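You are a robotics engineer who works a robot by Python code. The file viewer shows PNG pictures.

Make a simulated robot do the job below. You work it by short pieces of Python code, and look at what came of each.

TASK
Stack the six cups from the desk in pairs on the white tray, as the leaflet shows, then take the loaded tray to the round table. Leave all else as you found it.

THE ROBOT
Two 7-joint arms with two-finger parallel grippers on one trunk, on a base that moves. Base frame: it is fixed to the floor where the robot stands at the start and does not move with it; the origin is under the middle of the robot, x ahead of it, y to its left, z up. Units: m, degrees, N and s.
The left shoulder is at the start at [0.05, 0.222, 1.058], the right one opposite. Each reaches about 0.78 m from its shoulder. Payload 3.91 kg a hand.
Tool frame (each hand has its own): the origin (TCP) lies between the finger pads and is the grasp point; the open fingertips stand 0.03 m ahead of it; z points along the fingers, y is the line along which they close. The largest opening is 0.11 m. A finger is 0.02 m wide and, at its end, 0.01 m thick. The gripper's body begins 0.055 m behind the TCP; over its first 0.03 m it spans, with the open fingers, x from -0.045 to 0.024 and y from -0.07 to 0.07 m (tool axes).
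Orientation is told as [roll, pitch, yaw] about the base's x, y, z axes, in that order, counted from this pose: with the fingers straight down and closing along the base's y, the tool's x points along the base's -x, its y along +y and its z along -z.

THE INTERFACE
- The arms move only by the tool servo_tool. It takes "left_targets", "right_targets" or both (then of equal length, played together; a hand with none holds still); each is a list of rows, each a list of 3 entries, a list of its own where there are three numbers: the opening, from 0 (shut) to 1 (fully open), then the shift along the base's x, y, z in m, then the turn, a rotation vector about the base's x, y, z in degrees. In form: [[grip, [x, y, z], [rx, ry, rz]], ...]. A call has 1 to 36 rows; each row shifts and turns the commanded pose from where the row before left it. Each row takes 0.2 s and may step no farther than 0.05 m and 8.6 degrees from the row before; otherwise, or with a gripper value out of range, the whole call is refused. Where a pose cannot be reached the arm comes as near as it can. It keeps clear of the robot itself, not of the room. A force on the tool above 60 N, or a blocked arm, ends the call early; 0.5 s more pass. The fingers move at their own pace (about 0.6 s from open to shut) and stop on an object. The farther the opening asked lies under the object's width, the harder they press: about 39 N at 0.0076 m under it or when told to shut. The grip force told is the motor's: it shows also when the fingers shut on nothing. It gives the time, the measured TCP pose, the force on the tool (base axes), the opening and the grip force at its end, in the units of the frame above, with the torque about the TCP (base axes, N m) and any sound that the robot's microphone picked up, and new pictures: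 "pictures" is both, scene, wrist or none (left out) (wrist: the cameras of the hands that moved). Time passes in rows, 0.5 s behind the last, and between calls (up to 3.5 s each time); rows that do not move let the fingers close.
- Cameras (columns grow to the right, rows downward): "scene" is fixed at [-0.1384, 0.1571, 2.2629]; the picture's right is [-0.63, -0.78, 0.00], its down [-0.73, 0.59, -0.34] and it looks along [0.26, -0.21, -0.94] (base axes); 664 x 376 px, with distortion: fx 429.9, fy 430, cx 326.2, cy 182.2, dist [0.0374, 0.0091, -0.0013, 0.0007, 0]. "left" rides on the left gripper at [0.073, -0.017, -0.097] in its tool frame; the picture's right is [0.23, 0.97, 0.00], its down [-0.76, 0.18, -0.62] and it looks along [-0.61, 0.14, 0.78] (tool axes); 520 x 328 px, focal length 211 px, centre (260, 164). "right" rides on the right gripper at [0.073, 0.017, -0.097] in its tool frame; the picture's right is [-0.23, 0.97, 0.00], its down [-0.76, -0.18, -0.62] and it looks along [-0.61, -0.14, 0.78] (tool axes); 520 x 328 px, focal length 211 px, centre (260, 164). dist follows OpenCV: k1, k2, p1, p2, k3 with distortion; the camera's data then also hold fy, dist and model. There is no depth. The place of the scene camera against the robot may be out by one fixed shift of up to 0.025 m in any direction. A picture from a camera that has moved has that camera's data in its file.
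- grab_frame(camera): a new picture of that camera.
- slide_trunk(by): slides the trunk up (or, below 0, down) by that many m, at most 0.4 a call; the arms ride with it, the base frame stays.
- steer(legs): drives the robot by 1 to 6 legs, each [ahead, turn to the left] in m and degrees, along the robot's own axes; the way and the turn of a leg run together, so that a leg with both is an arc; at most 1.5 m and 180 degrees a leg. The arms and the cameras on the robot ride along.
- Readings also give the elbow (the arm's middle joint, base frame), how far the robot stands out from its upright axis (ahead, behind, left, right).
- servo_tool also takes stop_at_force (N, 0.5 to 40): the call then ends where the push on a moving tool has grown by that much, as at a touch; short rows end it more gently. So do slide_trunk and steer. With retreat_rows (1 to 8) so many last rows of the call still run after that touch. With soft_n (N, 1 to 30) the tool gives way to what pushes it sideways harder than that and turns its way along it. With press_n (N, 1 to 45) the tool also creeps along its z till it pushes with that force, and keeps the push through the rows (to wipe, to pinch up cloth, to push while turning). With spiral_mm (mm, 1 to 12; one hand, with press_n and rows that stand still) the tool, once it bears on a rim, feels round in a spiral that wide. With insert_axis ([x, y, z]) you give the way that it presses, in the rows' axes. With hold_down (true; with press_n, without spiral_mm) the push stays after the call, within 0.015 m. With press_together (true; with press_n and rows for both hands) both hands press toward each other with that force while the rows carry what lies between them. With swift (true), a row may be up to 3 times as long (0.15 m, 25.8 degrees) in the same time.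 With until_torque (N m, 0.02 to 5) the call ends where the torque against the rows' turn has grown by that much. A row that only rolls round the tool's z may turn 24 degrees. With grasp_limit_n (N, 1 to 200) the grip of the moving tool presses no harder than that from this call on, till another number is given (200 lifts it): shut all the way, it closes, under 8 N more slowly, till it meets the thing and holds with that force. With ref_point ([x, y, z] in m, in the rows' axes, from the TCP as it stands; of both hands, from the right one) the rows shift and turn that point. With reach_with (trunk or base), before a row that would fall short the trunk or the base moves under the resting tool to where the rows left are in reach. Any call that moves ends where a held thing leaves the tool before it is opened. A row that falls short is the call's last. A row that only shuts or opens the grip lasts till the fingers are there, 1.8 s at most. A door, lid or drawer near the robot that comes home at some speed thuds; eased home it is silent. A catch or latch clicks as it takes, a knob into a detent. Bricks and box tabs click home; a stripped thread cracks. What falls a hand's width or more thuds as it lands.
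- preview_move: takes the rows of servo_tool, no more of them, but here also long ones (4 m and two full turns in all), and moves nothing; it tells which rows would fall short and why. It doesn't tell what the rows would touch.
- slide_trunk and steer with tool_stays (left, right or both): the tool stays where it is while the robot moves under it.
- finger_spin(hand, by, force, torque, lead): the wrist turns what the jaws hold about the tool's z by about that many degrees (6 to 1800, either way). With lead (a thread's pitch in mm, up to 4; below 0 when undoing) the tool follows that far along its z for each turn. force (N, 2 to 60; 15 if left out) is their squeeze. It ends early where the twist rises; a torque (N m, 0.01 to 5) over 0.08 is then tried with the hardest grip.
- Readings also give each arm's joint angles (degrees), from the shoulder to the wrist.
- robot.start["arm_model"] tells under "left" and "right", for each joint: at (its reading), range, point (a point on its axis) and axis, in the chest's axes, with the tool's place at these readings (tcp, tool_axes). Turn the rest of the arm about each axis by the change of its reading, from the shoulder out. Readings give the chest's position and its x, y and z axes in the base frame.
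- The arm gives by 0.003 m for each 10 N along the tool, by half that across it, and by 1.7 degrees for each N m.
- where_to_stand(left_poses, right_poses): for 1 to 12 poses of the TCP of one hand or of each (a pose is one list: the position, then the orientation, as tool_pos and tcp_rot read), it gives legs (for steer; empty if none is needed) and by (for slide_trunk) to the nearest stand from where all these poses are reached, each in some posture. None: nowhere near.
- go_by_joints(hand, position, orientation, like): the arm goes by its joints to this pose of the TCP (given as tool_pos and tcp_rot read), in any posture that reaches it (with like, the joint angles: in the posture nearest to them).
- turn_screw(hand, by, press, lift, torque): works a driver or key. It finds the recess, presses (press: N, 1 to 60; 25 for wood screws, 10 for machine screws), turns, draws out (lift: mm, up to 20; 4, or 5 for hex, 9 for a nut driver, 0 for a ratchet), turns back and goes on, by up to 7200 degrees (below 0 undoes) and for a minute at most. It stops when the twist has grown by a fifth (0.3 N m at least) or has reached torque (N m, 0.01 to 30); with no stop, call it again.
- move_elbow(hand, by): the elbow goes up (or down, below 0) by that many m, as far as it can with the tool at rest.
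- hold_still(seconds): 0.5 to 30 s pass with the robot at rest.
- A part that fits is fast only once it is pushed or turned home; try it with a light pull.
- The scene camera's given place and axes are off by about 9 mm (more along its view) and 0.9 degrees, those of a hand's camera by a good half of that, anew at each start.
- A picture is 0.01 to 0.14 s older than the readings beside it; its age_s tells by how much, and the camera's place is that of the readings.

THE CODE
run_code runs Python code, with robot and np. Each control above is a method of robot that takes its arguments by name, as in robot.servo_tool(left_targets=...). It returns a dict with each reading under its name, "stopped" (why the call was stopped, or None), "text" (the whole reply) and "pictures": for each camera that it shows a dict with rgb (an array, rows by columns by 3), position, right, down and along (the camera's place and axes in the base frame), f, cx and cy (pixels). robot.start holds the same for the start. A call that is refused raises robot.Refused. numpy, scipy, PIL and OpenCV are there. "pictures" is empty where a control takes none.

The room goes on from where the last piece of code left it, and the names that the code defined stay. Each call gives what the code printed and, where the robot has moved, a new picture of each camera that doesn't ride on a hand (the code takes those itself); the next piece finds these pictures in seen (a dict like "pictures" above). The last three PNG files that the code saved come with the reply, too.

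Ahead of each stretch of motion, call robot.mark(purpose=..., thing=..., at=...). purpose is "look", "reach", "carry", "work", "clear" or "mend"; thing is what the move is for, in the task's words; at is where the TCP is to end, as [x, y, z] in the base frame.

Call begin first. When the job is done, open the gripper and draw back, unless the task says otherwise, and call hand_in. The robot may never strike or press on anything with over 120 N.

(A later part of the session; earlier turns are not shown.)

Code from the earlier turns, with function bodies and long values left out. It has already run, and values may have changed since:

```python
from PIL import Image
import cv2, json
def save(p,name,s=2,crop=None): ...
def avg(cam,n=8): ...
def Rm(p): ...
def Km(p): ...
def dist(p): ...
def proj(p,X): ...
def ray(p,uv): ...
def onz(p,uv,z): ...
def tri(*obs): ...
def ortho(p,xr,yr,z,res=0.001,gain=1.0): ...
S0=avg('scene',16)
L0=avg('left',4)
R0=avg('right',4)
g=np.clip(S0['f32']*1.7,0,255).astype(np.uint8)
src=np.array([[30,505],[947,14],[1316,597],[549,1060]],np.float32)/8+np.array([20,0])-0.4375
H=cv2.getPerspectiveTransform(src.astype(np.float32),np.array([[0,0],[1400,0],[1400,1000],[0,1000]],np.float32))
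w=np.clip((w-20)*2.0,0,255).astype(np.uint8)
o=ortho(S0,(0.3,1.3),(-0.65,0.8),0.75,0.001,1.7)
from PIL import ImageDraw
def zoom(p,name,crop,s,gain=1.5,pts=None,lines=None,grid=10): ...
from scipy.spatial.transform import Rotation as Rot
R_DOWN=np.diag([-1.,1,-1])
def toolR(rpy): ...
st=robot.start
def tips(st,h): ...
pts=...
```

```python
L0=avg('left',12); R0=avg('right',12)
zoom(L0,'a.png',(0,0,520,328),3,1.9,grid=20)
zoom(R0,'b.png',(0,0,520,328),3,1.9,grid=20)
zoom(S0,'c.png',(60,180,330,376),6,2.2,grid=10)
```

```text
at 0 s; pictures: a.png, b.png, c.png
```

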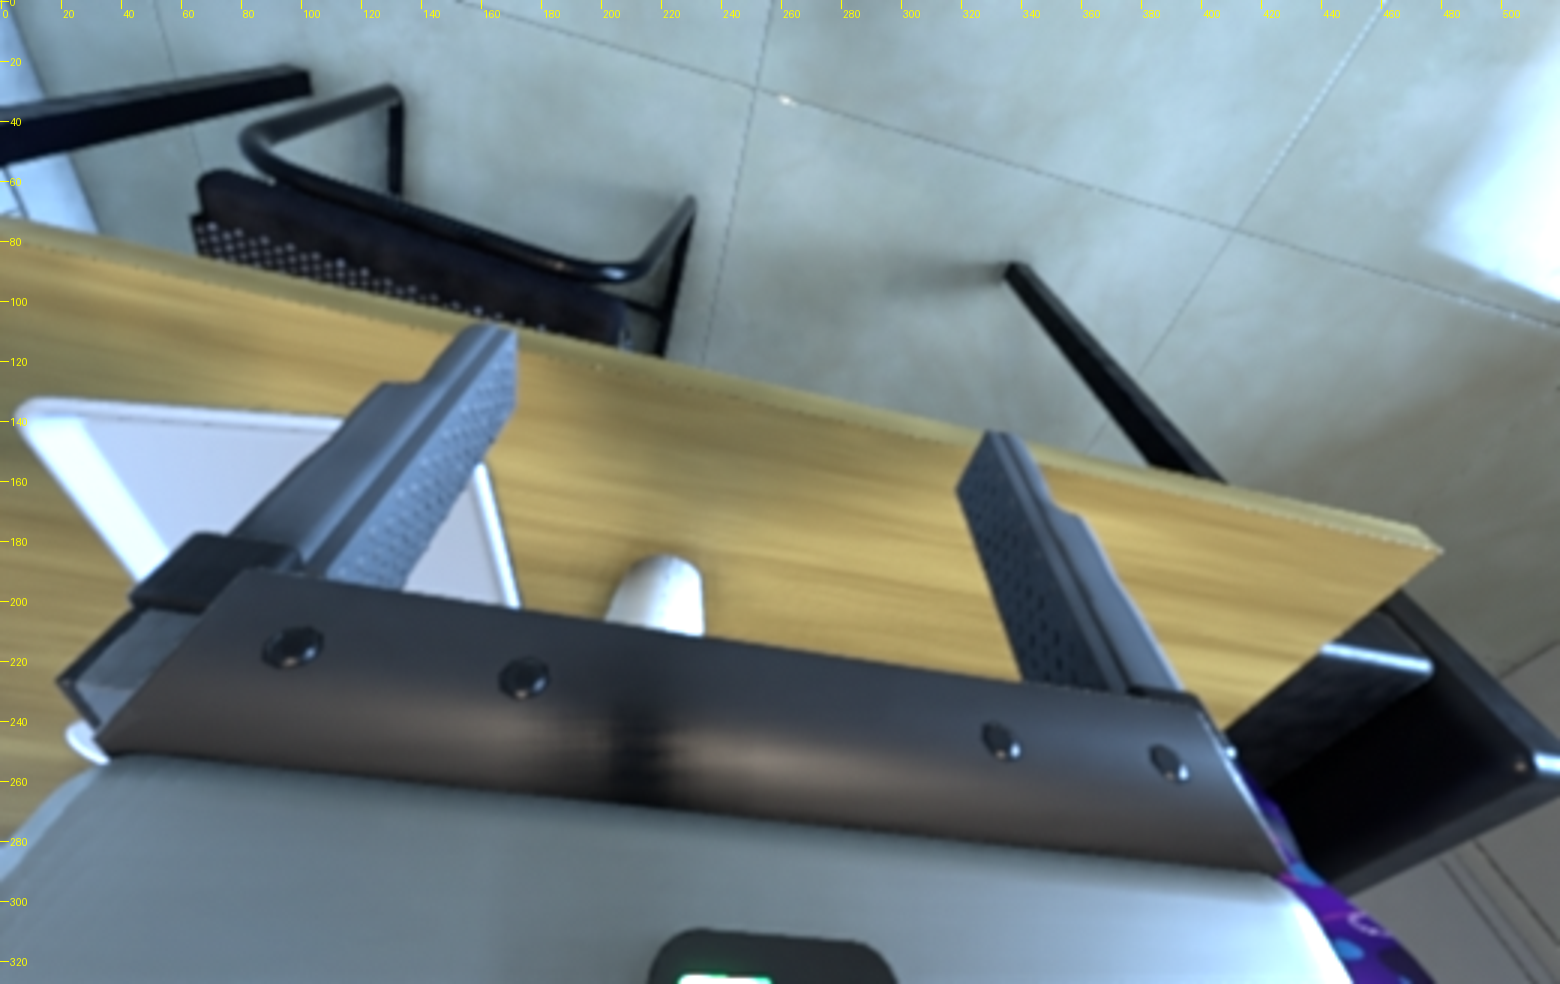

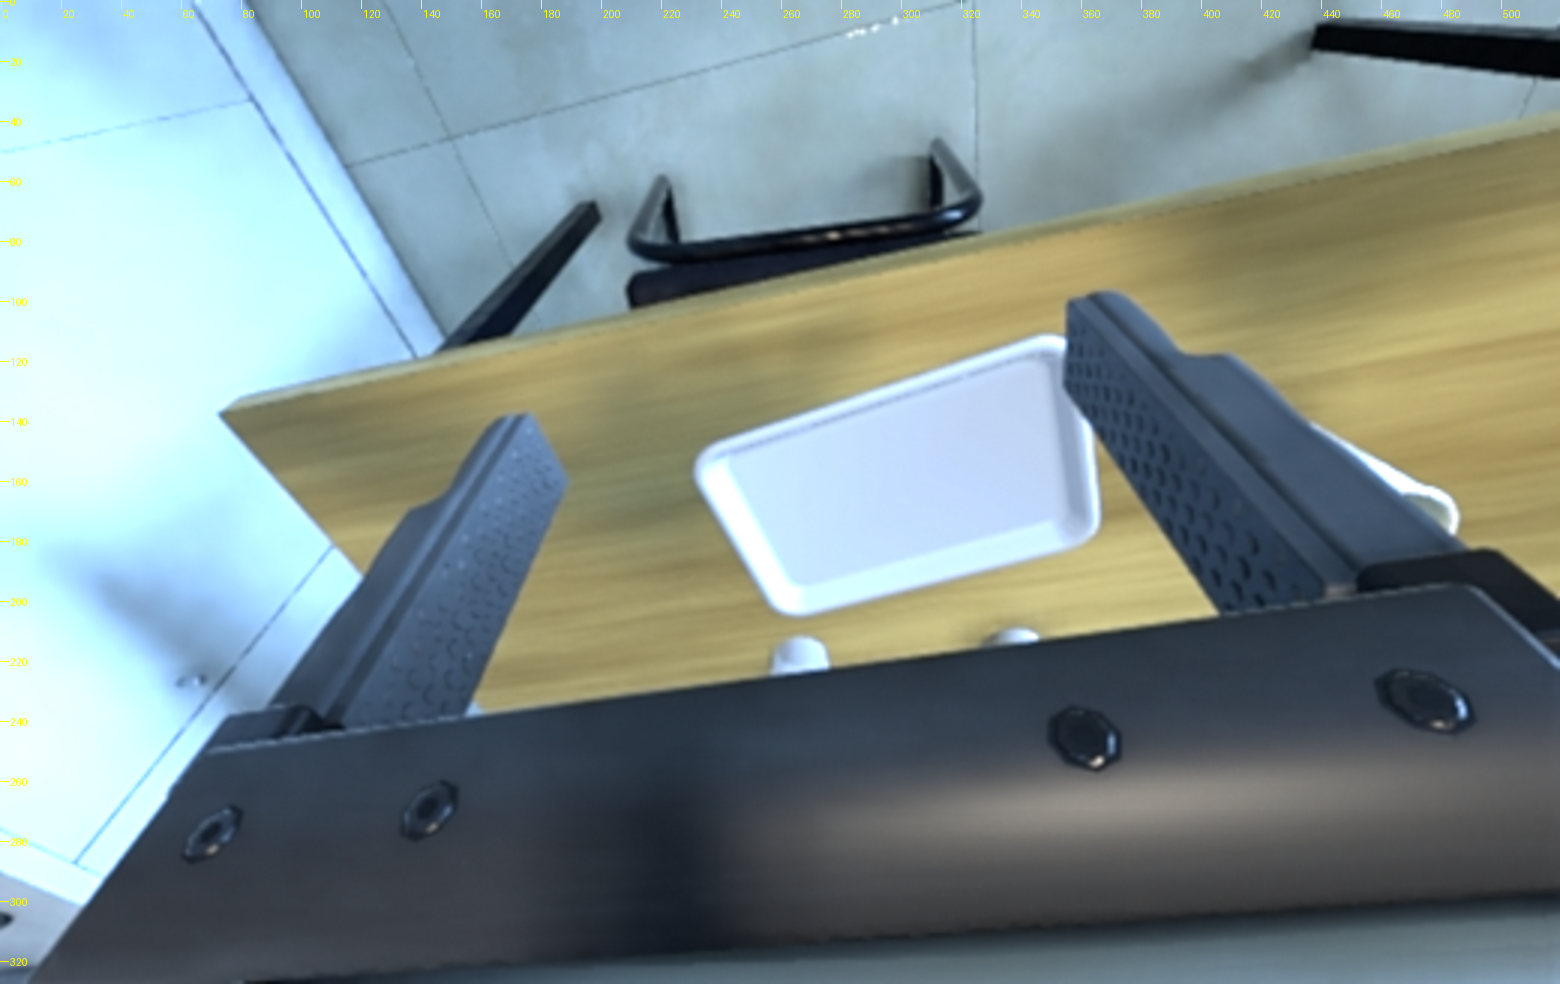

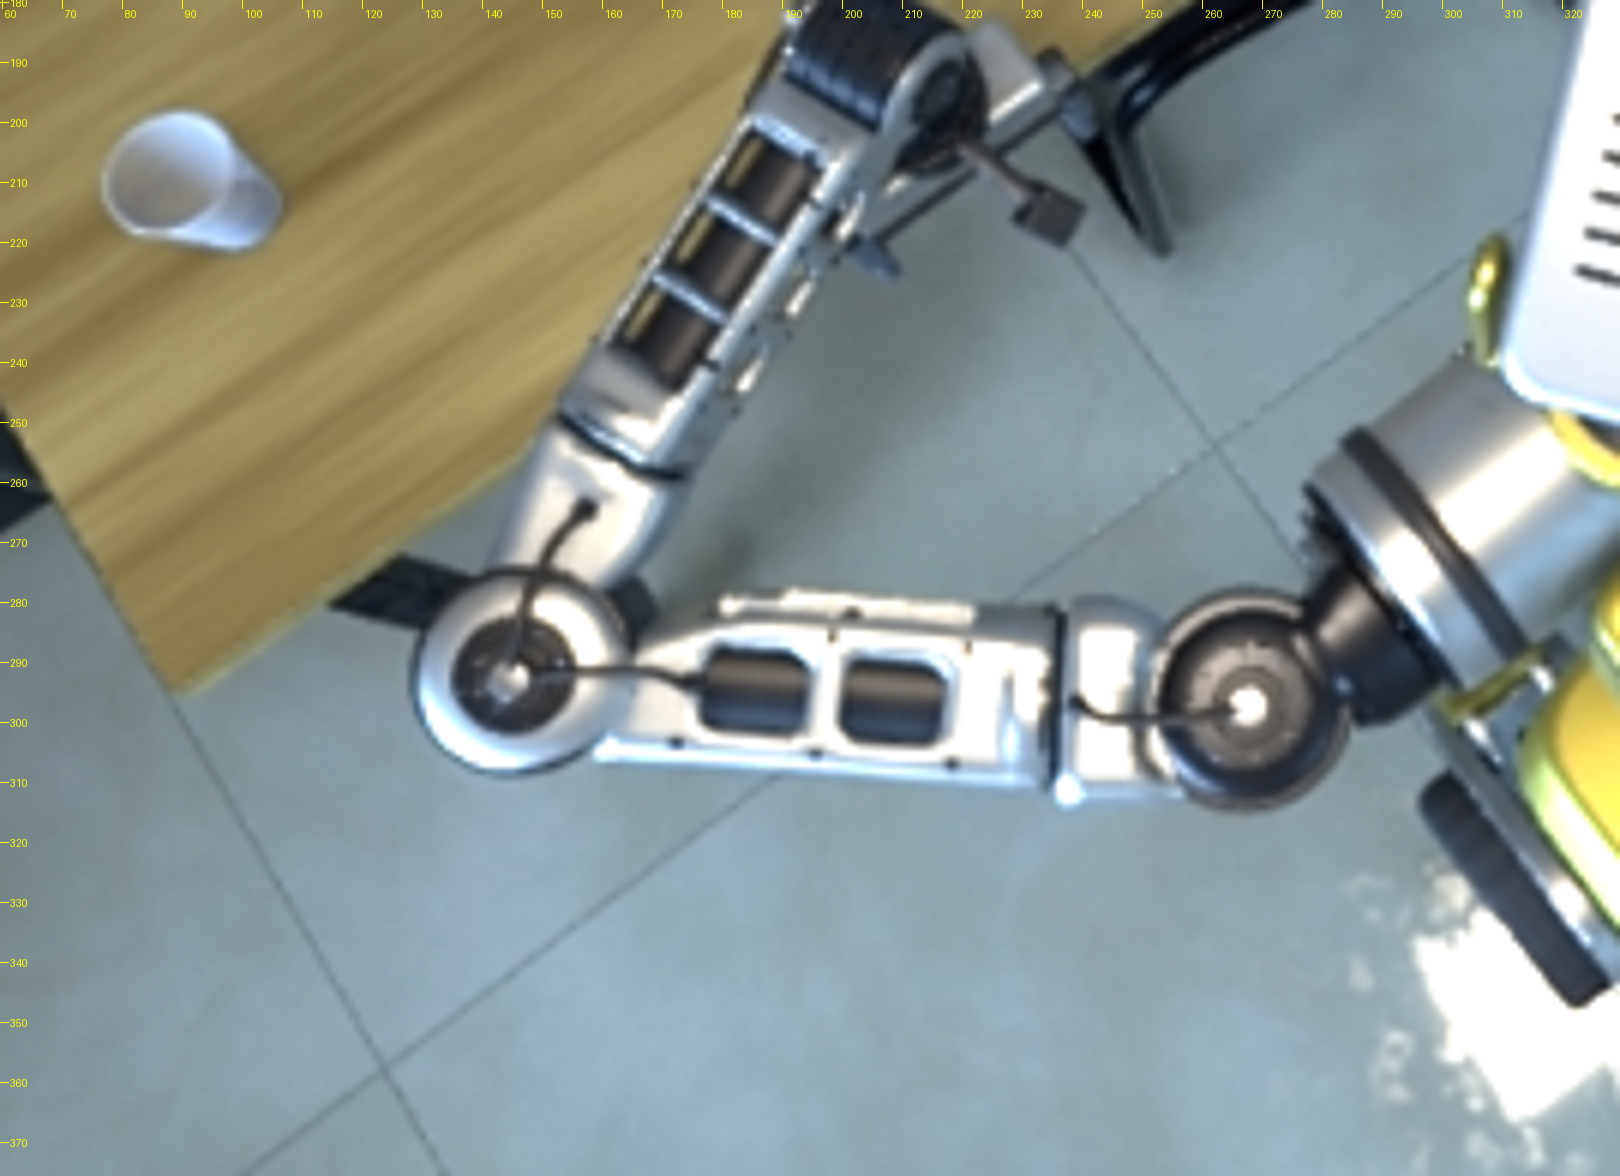

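```python
from scipy.optimize import least_squares
from scipy.ndimage import map_coordinates, gaussian_filter
def z3(x,y,s=3,o=(0,0)): return np.array([(x+.5)/s-.5+o[0],(y+.5)/s-.5+o[1]])
def corr(p,c):
    # c: 3 shifts, 3 rotations in camera axes
    R=Rm(p); q=dict(p); q['position']=np.array(p['position'])+R.T@c[:3]
    R2=Rot.from_rotvec(c[3:6]).as_matrix().T@R
    q['right'],q['down'],q['along']=R2
    return q
def rrect(cx,cy,yaw,a,b,r,z,n=10,m=5):
    # a: half length along local y, b: along local x
    P=[]
    for k,(sx,sy) in enumerate([(1,1),(-1,1),(-1,-1),(1,-1)]):
        c=np.array([sx*(b-r),sy*(a-r)])
        for t in np.linspace(0,np.pi/2,m): P.append(c+r*np.array([np.cos(t+k*np.pi/2),np.sin(t+k*np.pi/2)]))
        sx2,sy2=[(1,1),(-1,1),(-1,-1),(1,-1)][(k+1)%4]
        c2=np.array([sx2*(b-r),sy2*(a-r)])+r*np.array([np.cos((k+1)*np.pi/2),np.sin((k+1)*np.pi/2)])
        p0=P[-1]
        for t in np.linspace(0,1,n+2)[1:-1]: P.append(p0+(c2-p0)*t)
    P=np.array(P); c,s=np.cos(yaw),np.sin(yaw)
    return np.c_[cx+c*P[:,0]-s*P[:,1],cy+s*P[:,0]+c*P[:,1],np.full(len(P),z)]
def edge_along(p,a,b,n=12,w=2.5,chan=None,sign=0):
    img=p.get('f32',p['rgb'].astype(np.float32))
    g=img@np.array(chan) if chan is not None else img.mean(2)
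    a=np.array(a,float);b=np.array(b,float); t=(b-a)/np.linalg.norm(b-a); nn=np.array([-t[1],t[0]])
    out=[]; ss=np.arange(-w-1,w+1.01,.1)
    for f in np.linspace(0,1,n):
        c=a+(b-a)*f
        pr=np.mean([map_coordinates(g,[(c+k*t)[1]+ss*nn[1],(c+k*t)[0]+ss*nn[0]],order=3,mode='nearest') for k in(-1.5,-.5,.5,1.5)],0)
        d=np.gradient(gaussian_filter(pr,4)); d=np.abs(d) if sign==0 else d*sign
        i=np.argmax(d[10:-10])+10; out.append(c+ss[i]*nn)
    return np.array(out)
BY=[-1,0,1.]
so=(60,180); so2=(120,70)
trayE={'R':[edge_along(R0,z3(540,402,6,(150,80)),z3(1150,197,6,(150,80)),chan=BY),edge_along(R0,z3(505,505,6,(150,80)),z3(635,725,6,(150,80)),6,chan=BY),edge_along(R0,z3(740,748,6,(150,80)),z3(1230,620,6,(150,80)),chan=BY),edge_along(R0,z3(1288,400,6,(150,80)),z3(1301,540,6,(150,80)),4,chan=BY)],
 'L':[edge_along(L0,z3(70,210,4,(0,80)),z3(430,236,4,(0,80)),chan=BY),edge_along(L0,z3(35,265,4,(0,80)),z3(170,440,4,(0,80)),6,chan=BY),None,edge_along(L0,z3(653,320,4,(0,80)),z3(690,475,4,(0,80)),4,chan=BY)],
 'S':[edge_along(S0,z3(640,484,5,so2),z3(722,408,5,so2),4,chan=BY),edge_along(S0,z3(715,160,5,so2),z3(735,180,5,so2),2,chan=BY),edge_along(S0,z3(475,330,5,so2),z3(660,162,5,so2),chan=BY),edge_along(S0,z3(472,382,5,so2),z3(582,485,5,so2),6,chan=BY)]}
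# sides: near(-x), right(-y), far(+x), left(+y)
deskE={'R':{'right':edge_along(R0,z3(232,428),z3(350,568),6,chan=BY),'front':np.vstack([edge_along(R0,z3(260,404),z3(420,368),4,w=1.5),edge_along(R0,z3(1200,205),z3(1550,128),6,w=1.5)])},
 'L':{'left':edge_along(L0,z3(1430,560),z3(1240,722),6,chan=BY),'front':edge_along(L0,z3(1100,478),z3(1400,541),6,w=1.5)},
 'S':{'left':edge_along(S0,z3(168,680,6,so),z3(5,410,6,so),6,chan=BY),'right':edge_along(S0,(276,1),(346,83),8,chan=BY)}}
floorP=[('L',z3(756,89),0,0),('S',z3(1215,444,6,so),0,0),('L',z3(1238,230),0,1),('S',z3(385,1071,6,so),0,1),('R',z3(452,138),0,-1)]
floorX=[('L',z3(706,360),0),('L',z3(1090,450),1),('L',z3(1382,2),1),('L',z3(155,0),-1),('L',z3(199,165),-1),('R',z3(978,220),0),('R',z3(973,10),0),('R',z3(390,10),-1),('R',z3(535,320),-1),('R',z3(1530,95),1),('S',z3(1070,252,6,so),0),('S',z3(447,1174,6,so),1),('S',z3(175,705,6,so),1)]
floorY=[('L',z3(460,0),0),('L',z3(1558,325),0),('R',z3(348,165),0),('R',z3(950,3),0),('S',z3(245,1174,6,so),0),('S',z3(1530,212,6,so),0)]
padobs={'R':[((1,-1),(176.3,137.0)),((-1,-1),(189.2,160.2)),((1,1),(355.3,99.7)),((-1,1),(354.2,129.5))],
        'L':[((1,-1),(171.5,110.5)),((-1,-1),(171.5,136)),((1,1),(328.5,143.5)),((-1,1),(318.5,162.5))]}
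scr={'L':[z3(293,647),z3(524,677),z3(1001,742),z3(1169,763)],'R':[z3(211,834),z3(429,811),z3(1086,738),z3(1425,701)]}
HN={'L':'left','R':'right'}
names=['gx','gy','gth','gp','dx','dyl','dyr','dth','h','tx','ty','tyaw','ta','tb','th','pw','pz','sx','sz','sy1','sy2','sh']
x0=np.r_[np.zeros(18),0.27,0.16,0,0.6,0.47,0.69,-0.53,0,0.75,0.62,-0.07,0.15,0.13,0.09,0.025,0.0095,0.03,0.024,-0.062,0.025,0.046,0.05]
def unpack(x):
    C={'S':corr(S0,x[0:6]),'L':corr(L0,x[6:12]),'R':corr(R0,x[12:18])}
    return C,dict(zip(names,x[18:]))
def lineres(p,A,B,uv,z):
    # pixel distance of uv to the projection of line AB (on plane z)
    P=onz(p,uv,z); t=(B-A)/np.linalg.norm(B-A); F=A+np.outer((P-A)@t,t)
    a=proj(p,F); b=proj(p,F+t*0.001); d=b-a; d/=np.linalg.norm(d,axis=1,keepdims=True)
    e=np.atleast_2d(uv)-a; return e[:,0]*d[:,1]-e[:,1]*d[:,0]
def ax(th): return np.array([np.cos(th),np.sin(th),0]),np.array([-np.sin(th),np.cos(th),0])
def res(x,verbose=False):
    C,v=unpack(x); r={}
    r['prior']=np.r_[x[0:3]/[.015,.015,.02],x[3:6]/np.radians(.7),x[6:9]/[.004,.004,.008],x[9:12]/np.radians(.45),x[12:15]/[.004,.004,.008],x[15:18]/np.radians(.45),(v['pz']-.03)/.001,(v['pw']-.0095)/.001,(v['sx']-.024)/.002,(v['sh']-.05)/.03]
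    ex,ey=ax(v['gth']); O=np.array([v['gx'],v['gy'],0])
    r['floorP']=np.concatenate([proj(C[c],O+v['gp']*(i*ex+j*ey))[0]-uv for c,uv,i,j in floorP])/.4
    r['floorX']=np.concatenate([lineres(C[c],O+v['gp']*j*ey,O+v['gp']*j*ey+ex,uv,0) for c,uv,j in floorX])/.5
    r['floorY']=np.concatenate([lineres(C[c],O,O+ey,uv,0) for c,uv,j in floorY])/.5
    ex,ey=ax(v['dth']); h=v['h']; Z=np.array([0,0,h]); CL=Z+v['dx']*ex+v['dyl']*ey; CR=Z+v['dx']*ex+v['dyr']*ey
    ed={'front':(CL,CR),'left':(CL,CL+ex),'right':(CR,CR+ex)}
    r['desk']=np.concatenate([lineres(C[c],*ed[k],e,h) for c in deskE for k,e in deskE[c].items()])/.7
    r['dc']=np.r_[proj(C['L'],CL)[0]-z3(1443,550),proj(C['S'],CL)[0]-z3(176,694,6,so),proj(C['R'],CR)[0]-z3(219,413)]/.7
    ex,ey=ax(v['tyaw']); T=np.array([v['tx'],v['ty'],h+v['th']])
    sd=[(T-v['tb']*ex,ey),(T-v['ta']*ey,ex),(T+v['tb']*ex,ey),(T+v['ta']*ey,ex)]
    r['tray']=np.concatenate([lineres(C[c],sd[i][0],sd[i][0]+sd[i][1],e,T[2]) for c in trayE for i,e in enumerate(trayE[c]) if e is not None])/1.2
    a=[];b=[]
    for c in 'LR':
        hn=HN[c]; T=np.array(st[hn+'_tool_pos']); R=toolR(st[hn+'_tcp_rot'])
        for (sx,sy),uv in padobs[c]: a.append(proj(C[c],T+R@[sx*v['pw'],sy*.055,v['pz']])[0]-uv)
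        for y,uv in zip([-v['sy2'],-v['sy1'],v['sy1'],v['sy2']],scr[c]): b.append(proj(C[c],T+R@[v['sx'],y,v['sz']])[0]-uv)
    r['pad']=np.concatenate(a)/.7; r['scr']=np.concatenate(b)/1.
    am=st['arm_model']; ch=np.array(st['chest position'])
    r['sh']=np.r_[proj(C['S'],ch+am['left']['point'][1]+v['sh']*np.array(am['left']['axis'][1]))[0]-z3(1247,705,6,so),proj(C['S'],ch+am['right']['point'][1]-v['sh']*np.array(am['right']['axis'][1]))[0]-z3(1385,613,5,so2)]/.7
    if verbose:
        for k in r: print(k,np.round(r[k],1))
    return np.concatenate(list(r.values()))
sol=least_squares(res,x0,loss='soft_l1',x_scale=0.01)
res(sol.x,True); C,v=unpack(sol.x)
sd=np.sqrt(np.diag(np.linalg.inv(sol.jac.T@sol.jac)))
for i in range(3): print(np.round(sol.x[6*i:6*i+3],4),np.round(np.degrees(sol.x[6*i+3:6*i+6]),2))
print({k:(round(a,4),round(s,4)) for (k,a),s in zip(v.items(),sd[18:])})
```

```text
prior [-1.4  0.3  1.2 -0.3  0.5 -0.6  1.  -0.6 -0.6  0.9  1.1 -0.1 -0.6 -0.2
  1.8  0.3 -1.  -0.5 -0.2  0.1 -0.6  0.1]
floorP [ 0.6 -0.2  0.1  1.2 -1.4  0.   0.6 -0.6 -1.3 -0.1]
floorX [ 1.1 -0.  -3.3  0.7 -1.  -1.1 -0.7  0.6 -1.8  0.2  0.6 -0.1 -0.3]
floorY [ 0.8 -0.1  0.3  0.  -0.5  0.3]
desk [-0.2 -0.1  0.   0.1  0.   0.1 -0.1 -0.1  0.   0.1 -0.2 -0.2 -0.6 -0.1
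 -0.3  0.1 -0.1  0.4  0.2 -0.3  0.1  0.   0.3  0.2  0.1  0.3  0.8  0.7
 -0.3  0.1 -0.  -0.   0.2  0.2 -0.1 -0.4 -0.3 -0.3 -0.1 -0.1 -0.1 -0.2]
dc [-0.1  0.5 -1.9 -0.9 -1.2 -0.1]
tray [-0.   0.   0.  -0.1 -0.1 -0.1 -0.1 -0.1 -0.1 -0.1 -0.1 -0.   0.4  0.1
 -0.  -0.1  0.   0.2 -0.1 -0.  -0.  -0.1 -0.1 -0.  -0.1 -0.1 -0.  -0.1
 -0.  -0.  -0.6 -0.2 -0.3 -0.3 -0.1  0.1  0.   0.   0.  -0.   0.   0.
  0.   0.  -0.   0.1 -0.2 -0.2 -0.2 -0.2 -0.1  0.   0.   0.2  0.3  0.4
  0.1  0.2  0.2  0.1  0.3  0.5  0.1  0.1  0.   0.1  0.1  0.   0.1  0.1
  0.   0.1  0.1  0.1  0.2  0.2  0.2  0.2  0.2  0.1]
pad [-0.1 -0.   0.7 -0.7 -0.  -0.1 -0.7  1.8  0.2  0.3  0.1  0.4  0.4 -0.1
 -0.  -0.6]
scr [-0.  -0.1 -0.2  0.2  0.1 -0.2  0.1  0.3  0.2  0.4 -0.2  0.  -0.3 -0.1
 -0.1 -0.4]
sh [ 0.4  0.5 -0.   0.3]
[-0.0214  0.0044  0.0231] [-0.23  0.33 -0.42]
[ 0.0041 -0.0025 -0.0046] [ 0.4   0.48 -0.03]
[-0.0022 -0.0007  0.0141] [ 0.13 -0.47 -0.24]
{'gx': (np.float64(0.3894), np.float64(0.0036)), 'gy': (np.float64(0.1657), np.float64(0.0021)), 'gth': (np.float64(-0.0131), np.float64(0.0026)), 'gp': (np.float64(0.7976), np.float64(0.0015)), 'dx': (np.float64(0.4615), np.float64(0.0012)), 'dyl': (np.float64(0.7021), np.float64(0.003)), 'dyr': (np.float64(-0.4978), np.float64(0.003)), 'dth': (np.float64(-0.0151), np.float64(0.0021)), 'h': (np.float64(0.7463), np.float64(0.0022)), 'tx': (np.float64(0.6163), np.float64(0.0019)), 'ty': (np.float64(-0.0657), np.float64(0.0011)), 'tyaw': (np.float64(0.1429), np.float64(0.0074)), 'ta': (np.float64(0.1284), np.float64(0.0008)), 'tb': (np.float64(0.0914), np.float64(0.0008)), 'th': (np.float64(0.0168), np.float64(0.0023)), 'pw': (np.float64(0.0096), np.float64(0.0002)), 'pz': (np.float64(0.0298), np.float64(0.001)), 'sx': (np.float64(0.0229), np.float64(0.0008)), 'sz':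 (np.float64(-0.0629), np.float64(0.0011)), 'sy1': (np.float64(0.0247), np.float64(0.0004)), 'sy2': (np.float64(0.0449), np.float64(0.0007)), 'sh': (np.float64(0.0525), np.float64(0.0077))}
at 0 s; pictures: none, as the robot has not moved
```

```python
CAL={'scene':sol.x[0:6].copy(),'left':sol.x[6:12].copy(),'right':sol.x[12:18].copy()}
V=v; HD=v['h']; Sc,Lc,Rc=C['S'],C['L'],C['R']
def circ(x,y,z,r,n=48):
    t=np.linspace(0,2*np.pi,n+1); return np.c_[x+r*np.cos(t),y+r*np.sin(t),np.full(n+1,z)]
def hull(p,x,y,z0,H,rb,rt):
    P=np.vstack([proj(p,circ(x,y,z0,rb,90)),proj(p,circ(x,y,z0+H,rt,90))]).astype(np.float32)
    return cv2.convexHull(P).reshape(-1,2).astype(float)
def sdist(poly,pts):
    c=poly.astype(np.float32).reshape(-1,1,2)
    a=poly; b=np.roll(poly,-1,0); d=b-a; L=np.maximum((d*d).sum(1),1e-12)
    e=pts[:,None]-a[None]; t=np.clip((e*d).sum(2)/L,0,1); D=np.linalg.norm(e-t[...,None]*d,axis=2).min(1)
    s=np.array([cv2.pointPolygonTest(c,(float(u),float(w)),False) for u,w in pts]); return -np.where(s==0,1,s)*D
from scipy.spatial import ConvexHull
def hull(p,x,y,z0,H,rb,rt):
    P=np.vstack([proj(p,circ(x,y,z0,rb,90)[:-1]),proj(p,circ(x,y,z0+H,rt,90)[:-1])])
    return P[ConvexHull(P).vertices]
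def outline(p,c,rmax=25,n=60,thr=None):
    img=p['f32']; g=img@np.array(BY); out=[]
    for t in np.linspace(0,2*np.pi,n,endpoint=False):
        ss=np.arange(4,rmax,.1); d=np.array([np.cos(t),np.sin(t)])
        pr=map_coordinates(img[...,2],[c[1]+ss*d[1],c[0]+ss*d[0]],order=3,mode='nearest')
        bg=np.median(pr[-20:]); idx=np.where(pr<bg+10)[0]
        if len(idx)==0 or idx[0]<5: continue
        i=idx[0]; dd=-np.gradient(gaussian_filter(pr,3)); lo=max(i-25,0); j=lo+np.argmax(dd[lo:i+5]); out.append(c+ss[j]*d)
    return np.array(out)
cups={'s1':((90,211),'s'),'s2':((139,145),'s'),'s3':((163,117),'s'),'s4':((245,82),'s'),'b1':((191,160),'b'),'b2':((198,98),'b')}
OUT={k:outline(Sc,np.array(c,float),rmax=23 if t=='s' else 26) for k,(c,t) in cups.items()}
xx=[.09,.025,.037,.115,.028,.044]
for k,(c,t) in cups.items(): xx+=list(onz(Sc,c,HD+.06)[0,:2])
def cres(x):
    r=[]
    for i,(k,(c,t)) in enumerate(cups.items()):
        sh=x[0:3] if t=='s' else x[3:6]
        r.append(sdist(hull(Sc,x[6+2*i],x[7+2*i],HD,*sh),OUT[k]))
    return np.concatenate(r)
s2=least_squares(cres,xx,loss='cauchy',f_scale=.3,x_scale=.01,diff_step=None)
print(np.round(s2.x[:6],4)); CP={k:s2.x[6+2*i:8+2*i] for i,k in enumerate(cups)}; print(CP)
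SH={'s':s2.x[:3],'b':s2.x[3:6]}
lines=[]
for k in cups:
    H,rb,rt=SH[k[0]]; lines+= [proj(Sc,circ(*CP[k],HD,rb)),proj(Sc,circ(*CP[k],HD+H,rt))]
lines.append(proj(Sc,rrect(V['tx'],V['ty'],V['tyaw'],V['ta'],V['tb'],.022,HD+V['th'])))
zoom(Sc,'a.png',(70,60,280,230),7,1.8,pts=np.vstack(list(OUT.values())),lines=lines)
def cuplines(p):
    l=[]
    for k in cups:
        H,rb,rt=SH[k[0]]; l+= [proj(p,circ(*CP[k],HD,rb)),proj(p,circ(*CP[k],HD+H,rt))]
    l.append(proj(p,rrect(V['tx'],V['ty'],V['tyaw'],V['ta'],V['tb'],.022,HD+V['th'])))
    l.append(proj(p,rrect(V['tx'],V['ty'],V['tyaw'],V['ta']-.02,V['tb']-.02,.008,HD+.003)))
    return l
zoom(Rc,'b.png',(220,100,500,240),5,1.5,lines=cuplines(Rc))
zoom(Lc,'c.png',(0,120,260,270),5,1.5,lines=cuplines(Lc))
```

```text
[0.0838 0.0208 0.0358 0.1153 0.0238 0.043 ]
{'s1': array([0.690483  , 0.53174858]), 's2': array([0.80599731, 0.28068724]), 's3': array([0.85130799, 0.15372525]), 's4': array([ 0.78944416, -0.17553275]), 'b1': array([0.62386846, 0.16683482]), 'b2': array([0.82160976, 0.00821175])}
at 0 s; pictures: a.png, b.png, c.png
```

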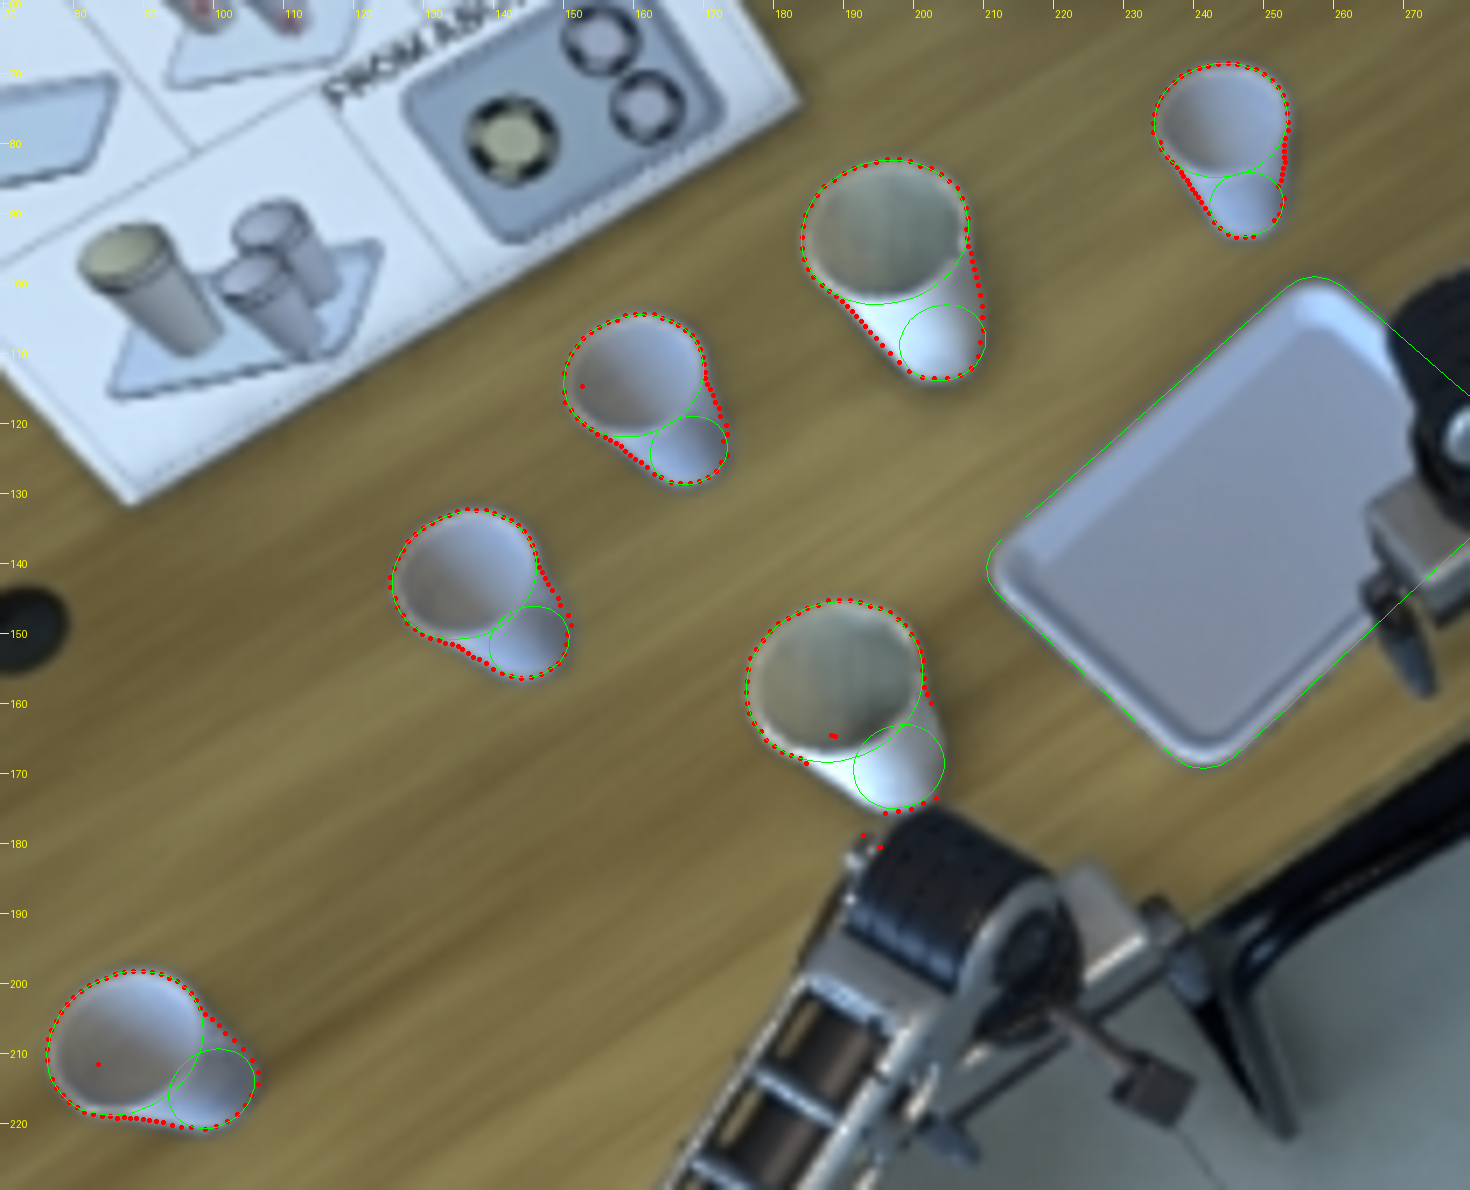

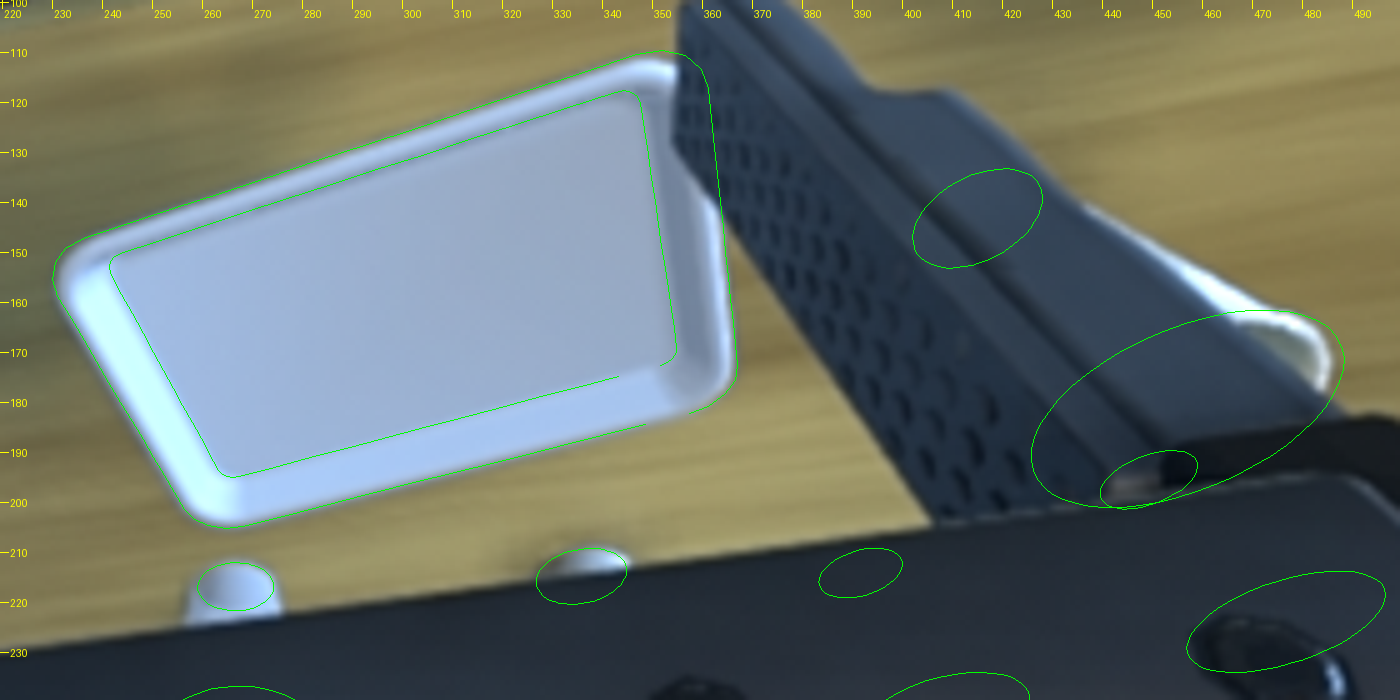

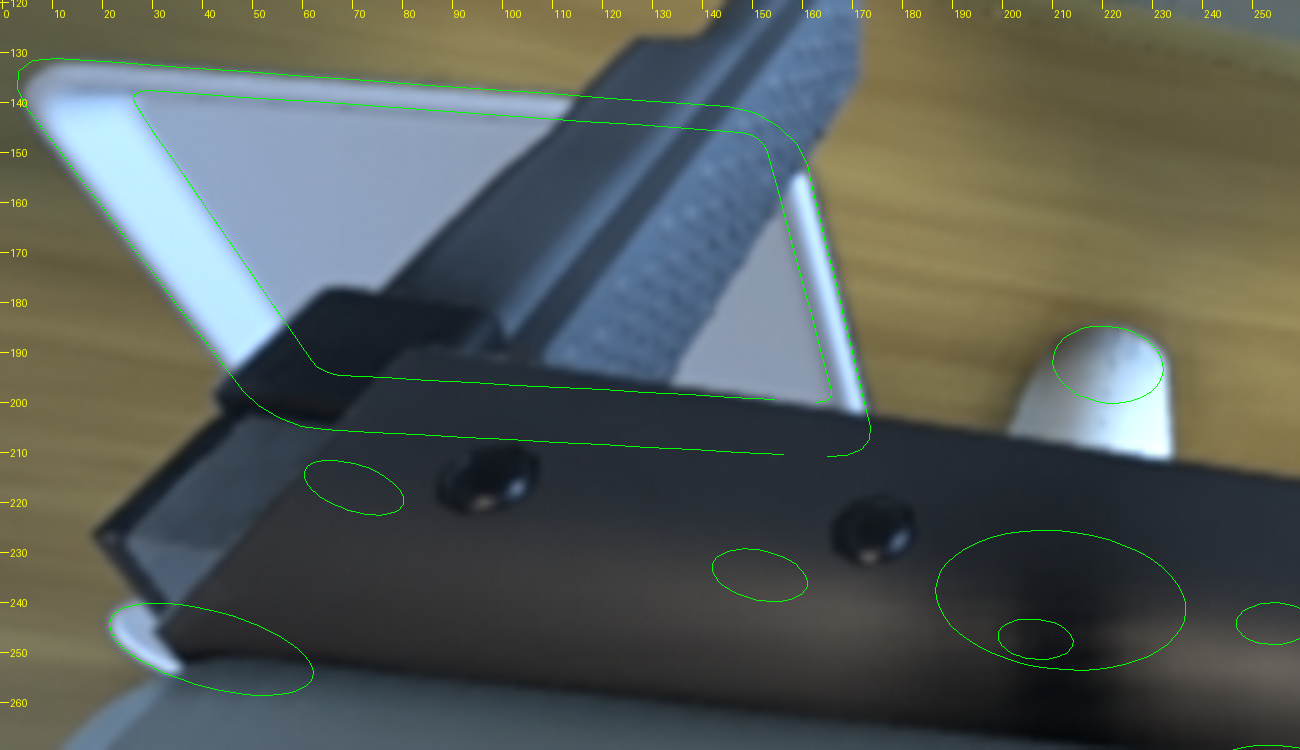

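```python
def orthog(p,xr,yr,z,res,name,gain=1.8,step=.1):
    im=Image.fromarray(ortho(p,xr,yr,z,res,gain)); d=ImageDraw.Draw(im)
    for x in np.arange(np.ceil(xr[0]/step)*step,xr[1],step):
        for y in np.arange(np.ceil(yr[0]/step)*step,yr[1],step):
            u=(yr[1]-y)/res; w=(xr[1]-x)/res; d.ellipse([u-1,w-1,u+1,w+1],fill='red')
        d.text((2,(xr[1]-x)/res-5),'%.2f'%x,fill='yellow')
    for y in np.arange(np.ceil(yr[0]/step)*step,yr[1],step): d.text(((yr[1]-y)/res-10,2),'%.2f'%y,fill='yellow')
    im.save(name); return im
orthog(Sc,(-1.3,1.0),(-1.3,1.6),0,.002,'a.png')
orthog(Sc,(-1.0,1.0),(-1.2,1.0),0.72,.0016,'b.png')
# chair
print(tri((Sc,z3(672,762,5,so2)),(Lc,z3(692,198)),(Rc,z3(938,140))))
print(tri((Sc,z3(637,640,5,so2)),(Lc,z3(625,270)),(Rc,z3(972,205))))
print(tri((Sc,z3(992,445,5,so2)),(Lc,z3(250,145)),(Rc,z3(637,245))))
print(tri((Sc,z3(975,405,5,so2)),(Lc,z3(203,178)),(Rc,z3(630,280))))
print('cab',onz(Rc,[z3(348,165),z3(445,340)],0), onz(Lc,[z3(100,230)],0))
for pitch in (0,-20,-30,-45):
  for k in ('s1','s2','s3','b2'):
    print(pitch,k,robot.where_to_stand(left_poses=[[[*map(float,CP[k]),0.85],[0,pitch,0]]]).get('text'))
```

```text
(array([0.54826142, 0.09936712, 0.0265131 ]), [array([-0. , -0.1]), array([0.1, 0. ]), array([-0.1, -0.1])])
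(array([0.54251006, 0.06799185, 0.39801691]), [array([1. , 0.3]), array([0.5, 1. ]), array([0.3, 0.3])])
(array([ 0.50642788, -0.29987926,  0.37562719]), [array([-0.6, -0.2]), array([-0. , -1.3]), array([-0.4,  0.4])])
(array([ 0.51914951, -0.29423305,  0.45456758]), [array([-0.1, -0.3]), array([-0.3, -1.1]), array([0.4, 0.3])])
cab [[ 0.37591967 -0.81218664  0.        ]
 [ 0.67913154 -0.8253614   0.        ]] [[ 0.82176089 -0.82250361  0.        ]]
Traceback (most recent call last):
  File "code8", line 20, in <module>
    print(pitch,k,robot.where_to_stand(left_poses=[[[*map(float,CP[k]),0.85],[0,pitch,0]]]).get('text'))
                  ~~~~~~~~~~~~~~~~~~~~^^^^^^^^^^^^^^^^^^^^^^^^^^^^^^^^^^^^^^^^^^^^^^^^^^^^^
Refused: a pose must be a list of 6 entries
at 0 s; pictures: a.png, b.png
```

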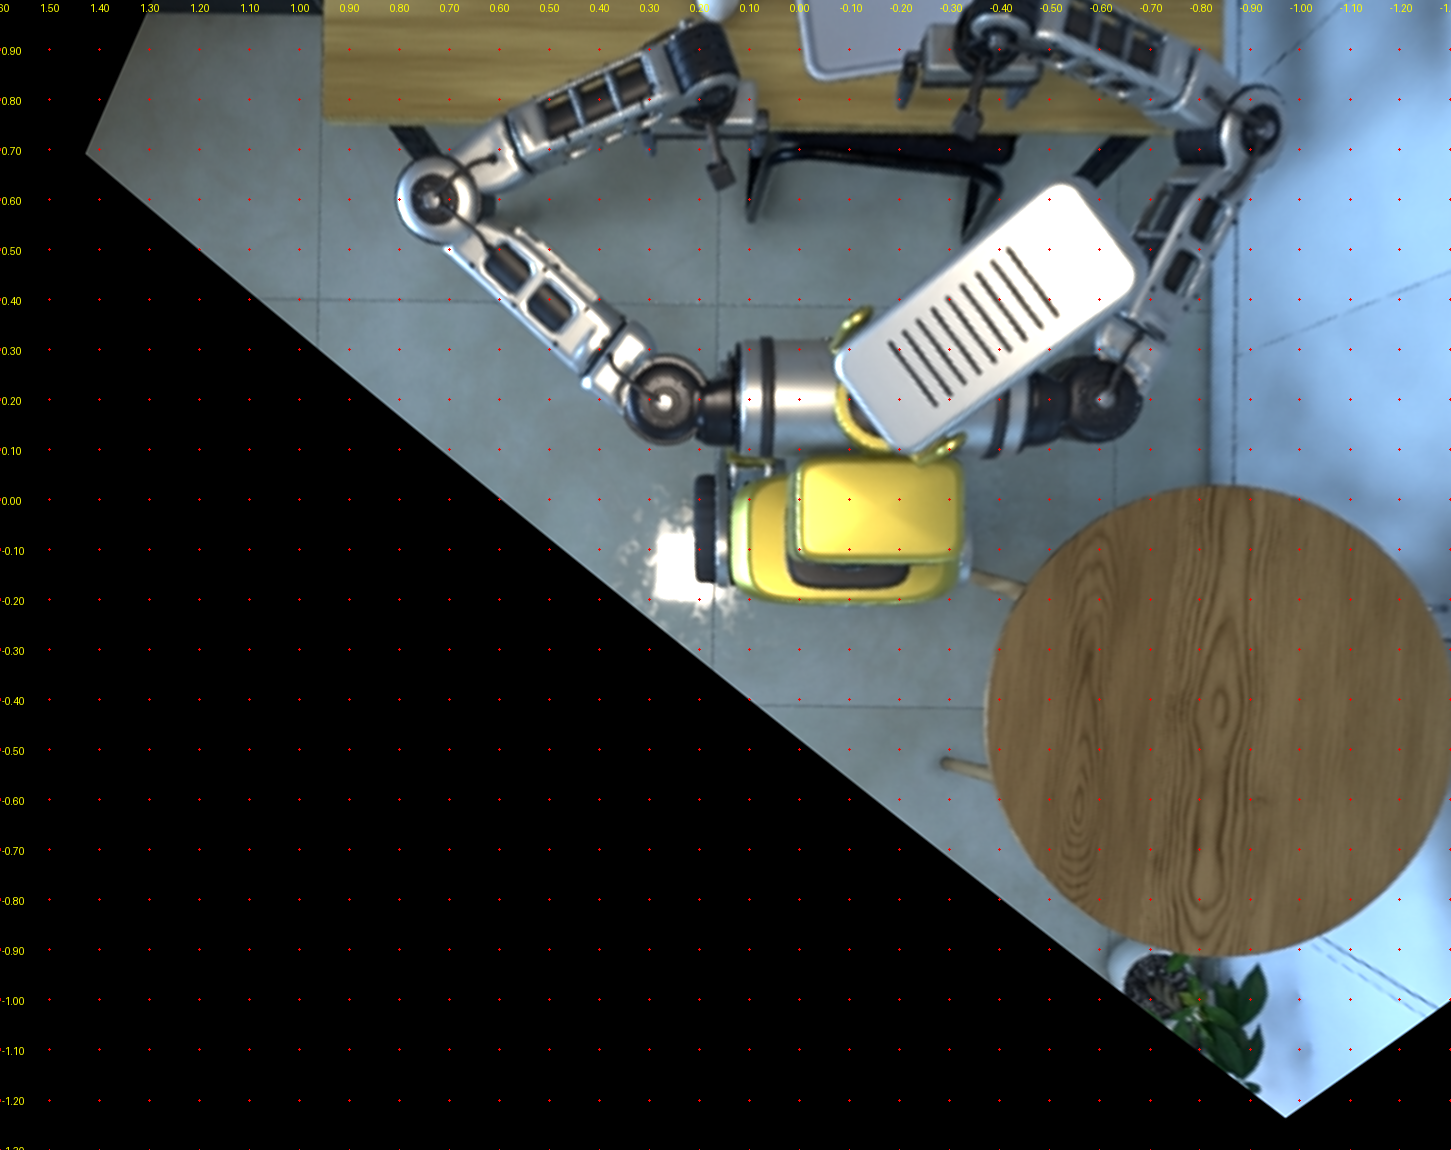

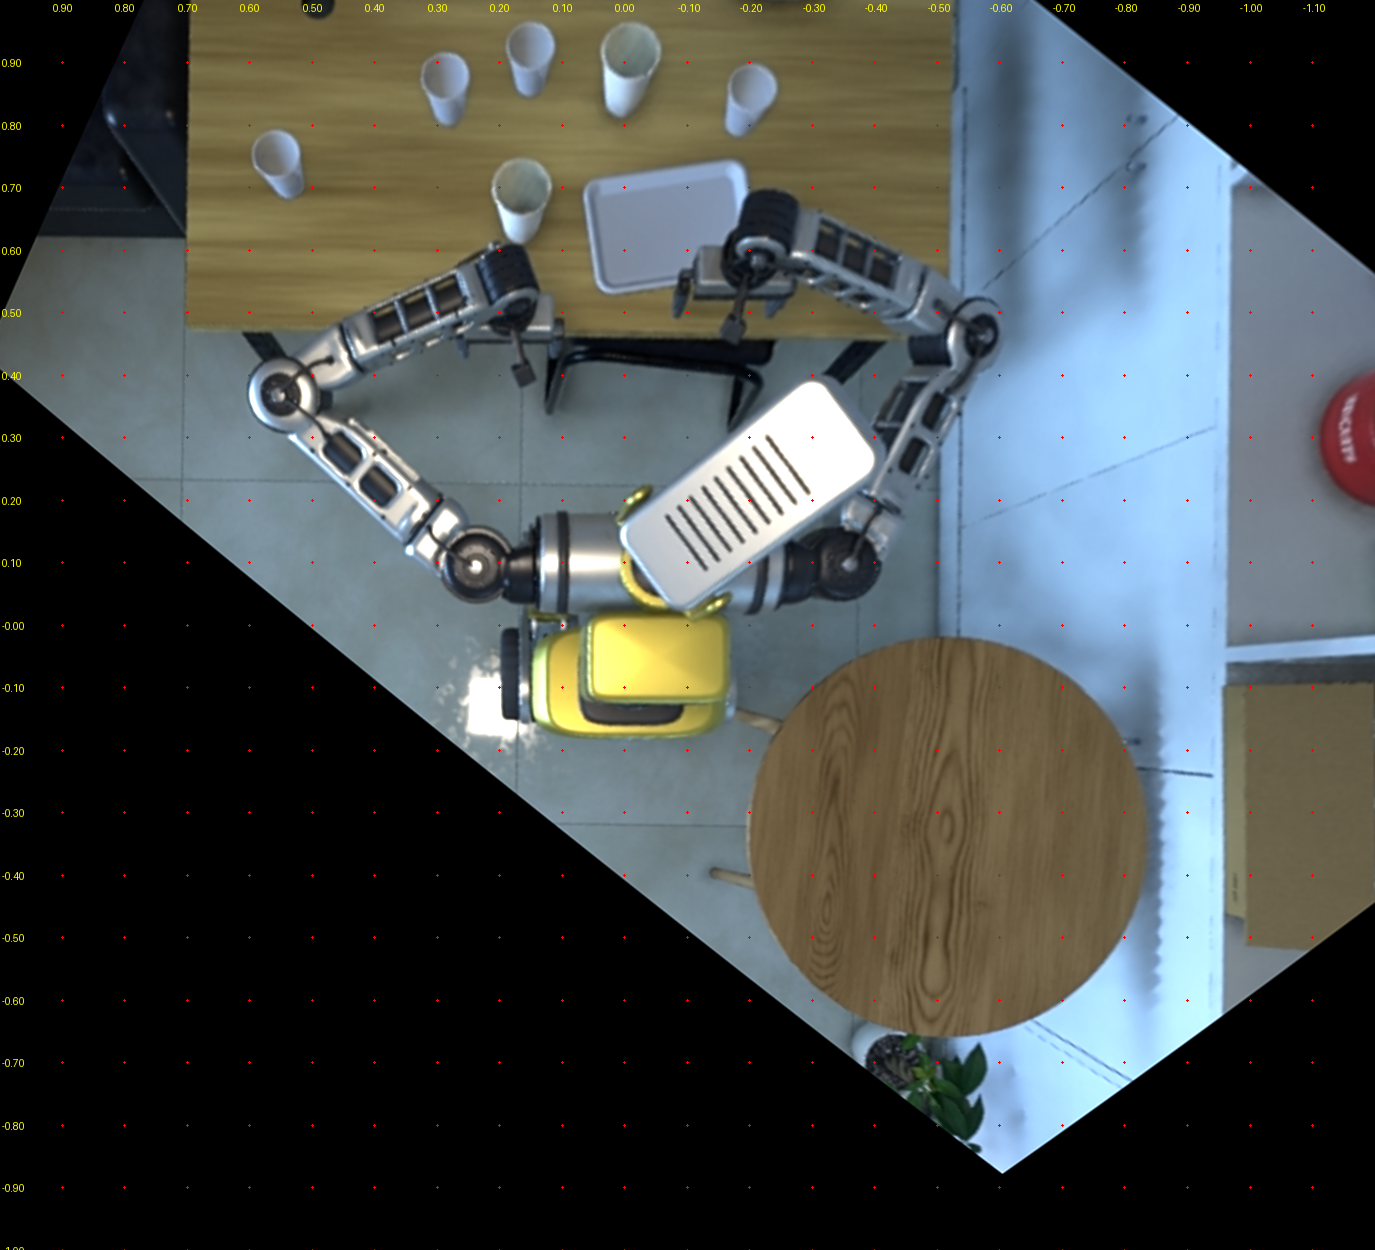

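```python
TY=V['tyaw']; TC=np.array([V['tx'],V['ty']])
def tl(x,y): return TC+np.array([x*np.cos(TY)-y*np.sin(TY),x*np.sin(TY)+y*np.cos(TY)])
SP={'B':tl(0,.060),'F':tl(.0395,-.062),'N':tl(-.0395,-.062)}
print(SP)
def P6(xy,z,rpy): return [float(xy[0]),float(xy[1]),float(z)]+[float(a) for a in rpy]
for pitch in (0,-10,-15,-20,-25):
    lp=[P6(CP['s1'],.85,(0,pitch,20)),P6(CP['s2'],.85,(0,pitch,0)),P6(CP['s3'],.85,(0,pitch,0)),P6(CP['s3'],.96,(0,pitch,0)),P6(CP['b1'],.88,(0,0,0)),P6(SP['F'],.85,(0,pitch,0)),P6(SP['N'],.85,(0,pitch,0))]
    rp=[P6(CP['s4'],.85,(0,pitch,8)),P6(CP['b2'],.88,(0,pitch,15)),P6(CP['b2'],1.01,(0,pitch,15)),P6(SP['B'],.9,(0,pitch,8))]
    r=robot.where_to_stand(left_poses=lp); print(pitch,'L',r['text'])
    r=robot.where_to_stand(right_poses=rp); print(pitch,'R',r['text'])
zoom(Sc,'a.png',(270,210,430,370),7,1.6)
```

```text
{'B': array([ 0.60779175, -0.00626524]), 'F': array([ 0.664268  , -0.12139422]), 'N': array([ 0.58607365, -0.13264789])}
0 L legs: [[0.0, 33.7], [0.2704, 0.0], [0.0, -93.7]]
by: -0.1
0 R legs: [[0.0, 18.4], [0.2372, 0.0], [0.0, 11.6]]
by: 0.0
-10 L legs: [[0.0, 26.6], [0.1677, 0.0], [0.0, -86.6]]
by: 0.0
-10 R legs: [[0.0, 33.7], [0.2704, 0.0], [0.0, -18.7]]
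by: 0.1
-15 L legs: [[0.0, 26.6], [0.1677, 0.0], [0.0, -86.6]]
by: 0.0
-15 R legs: [[0.0, 33.7], [0.2704, 0.0], [0.0, -18.7]]
by: 0.0
-20 L legs: [[0.15, 0.0], [0.0, -30.0]]
by: 0.0
-20 R legs: [[0.0, 18.4], [0.2372, 0.0], [0.0, -3.4]]
by: 0.0
-25 L legs: [[0.15, 0.0], [0.0, -30.0]]
by: 0.0
-25 R legs: [[0.0, 18.4], [0.2372, 0.0], [0.0, -3.4]]
by: 0.0
at 0 s; pictures: scene, a.png
```

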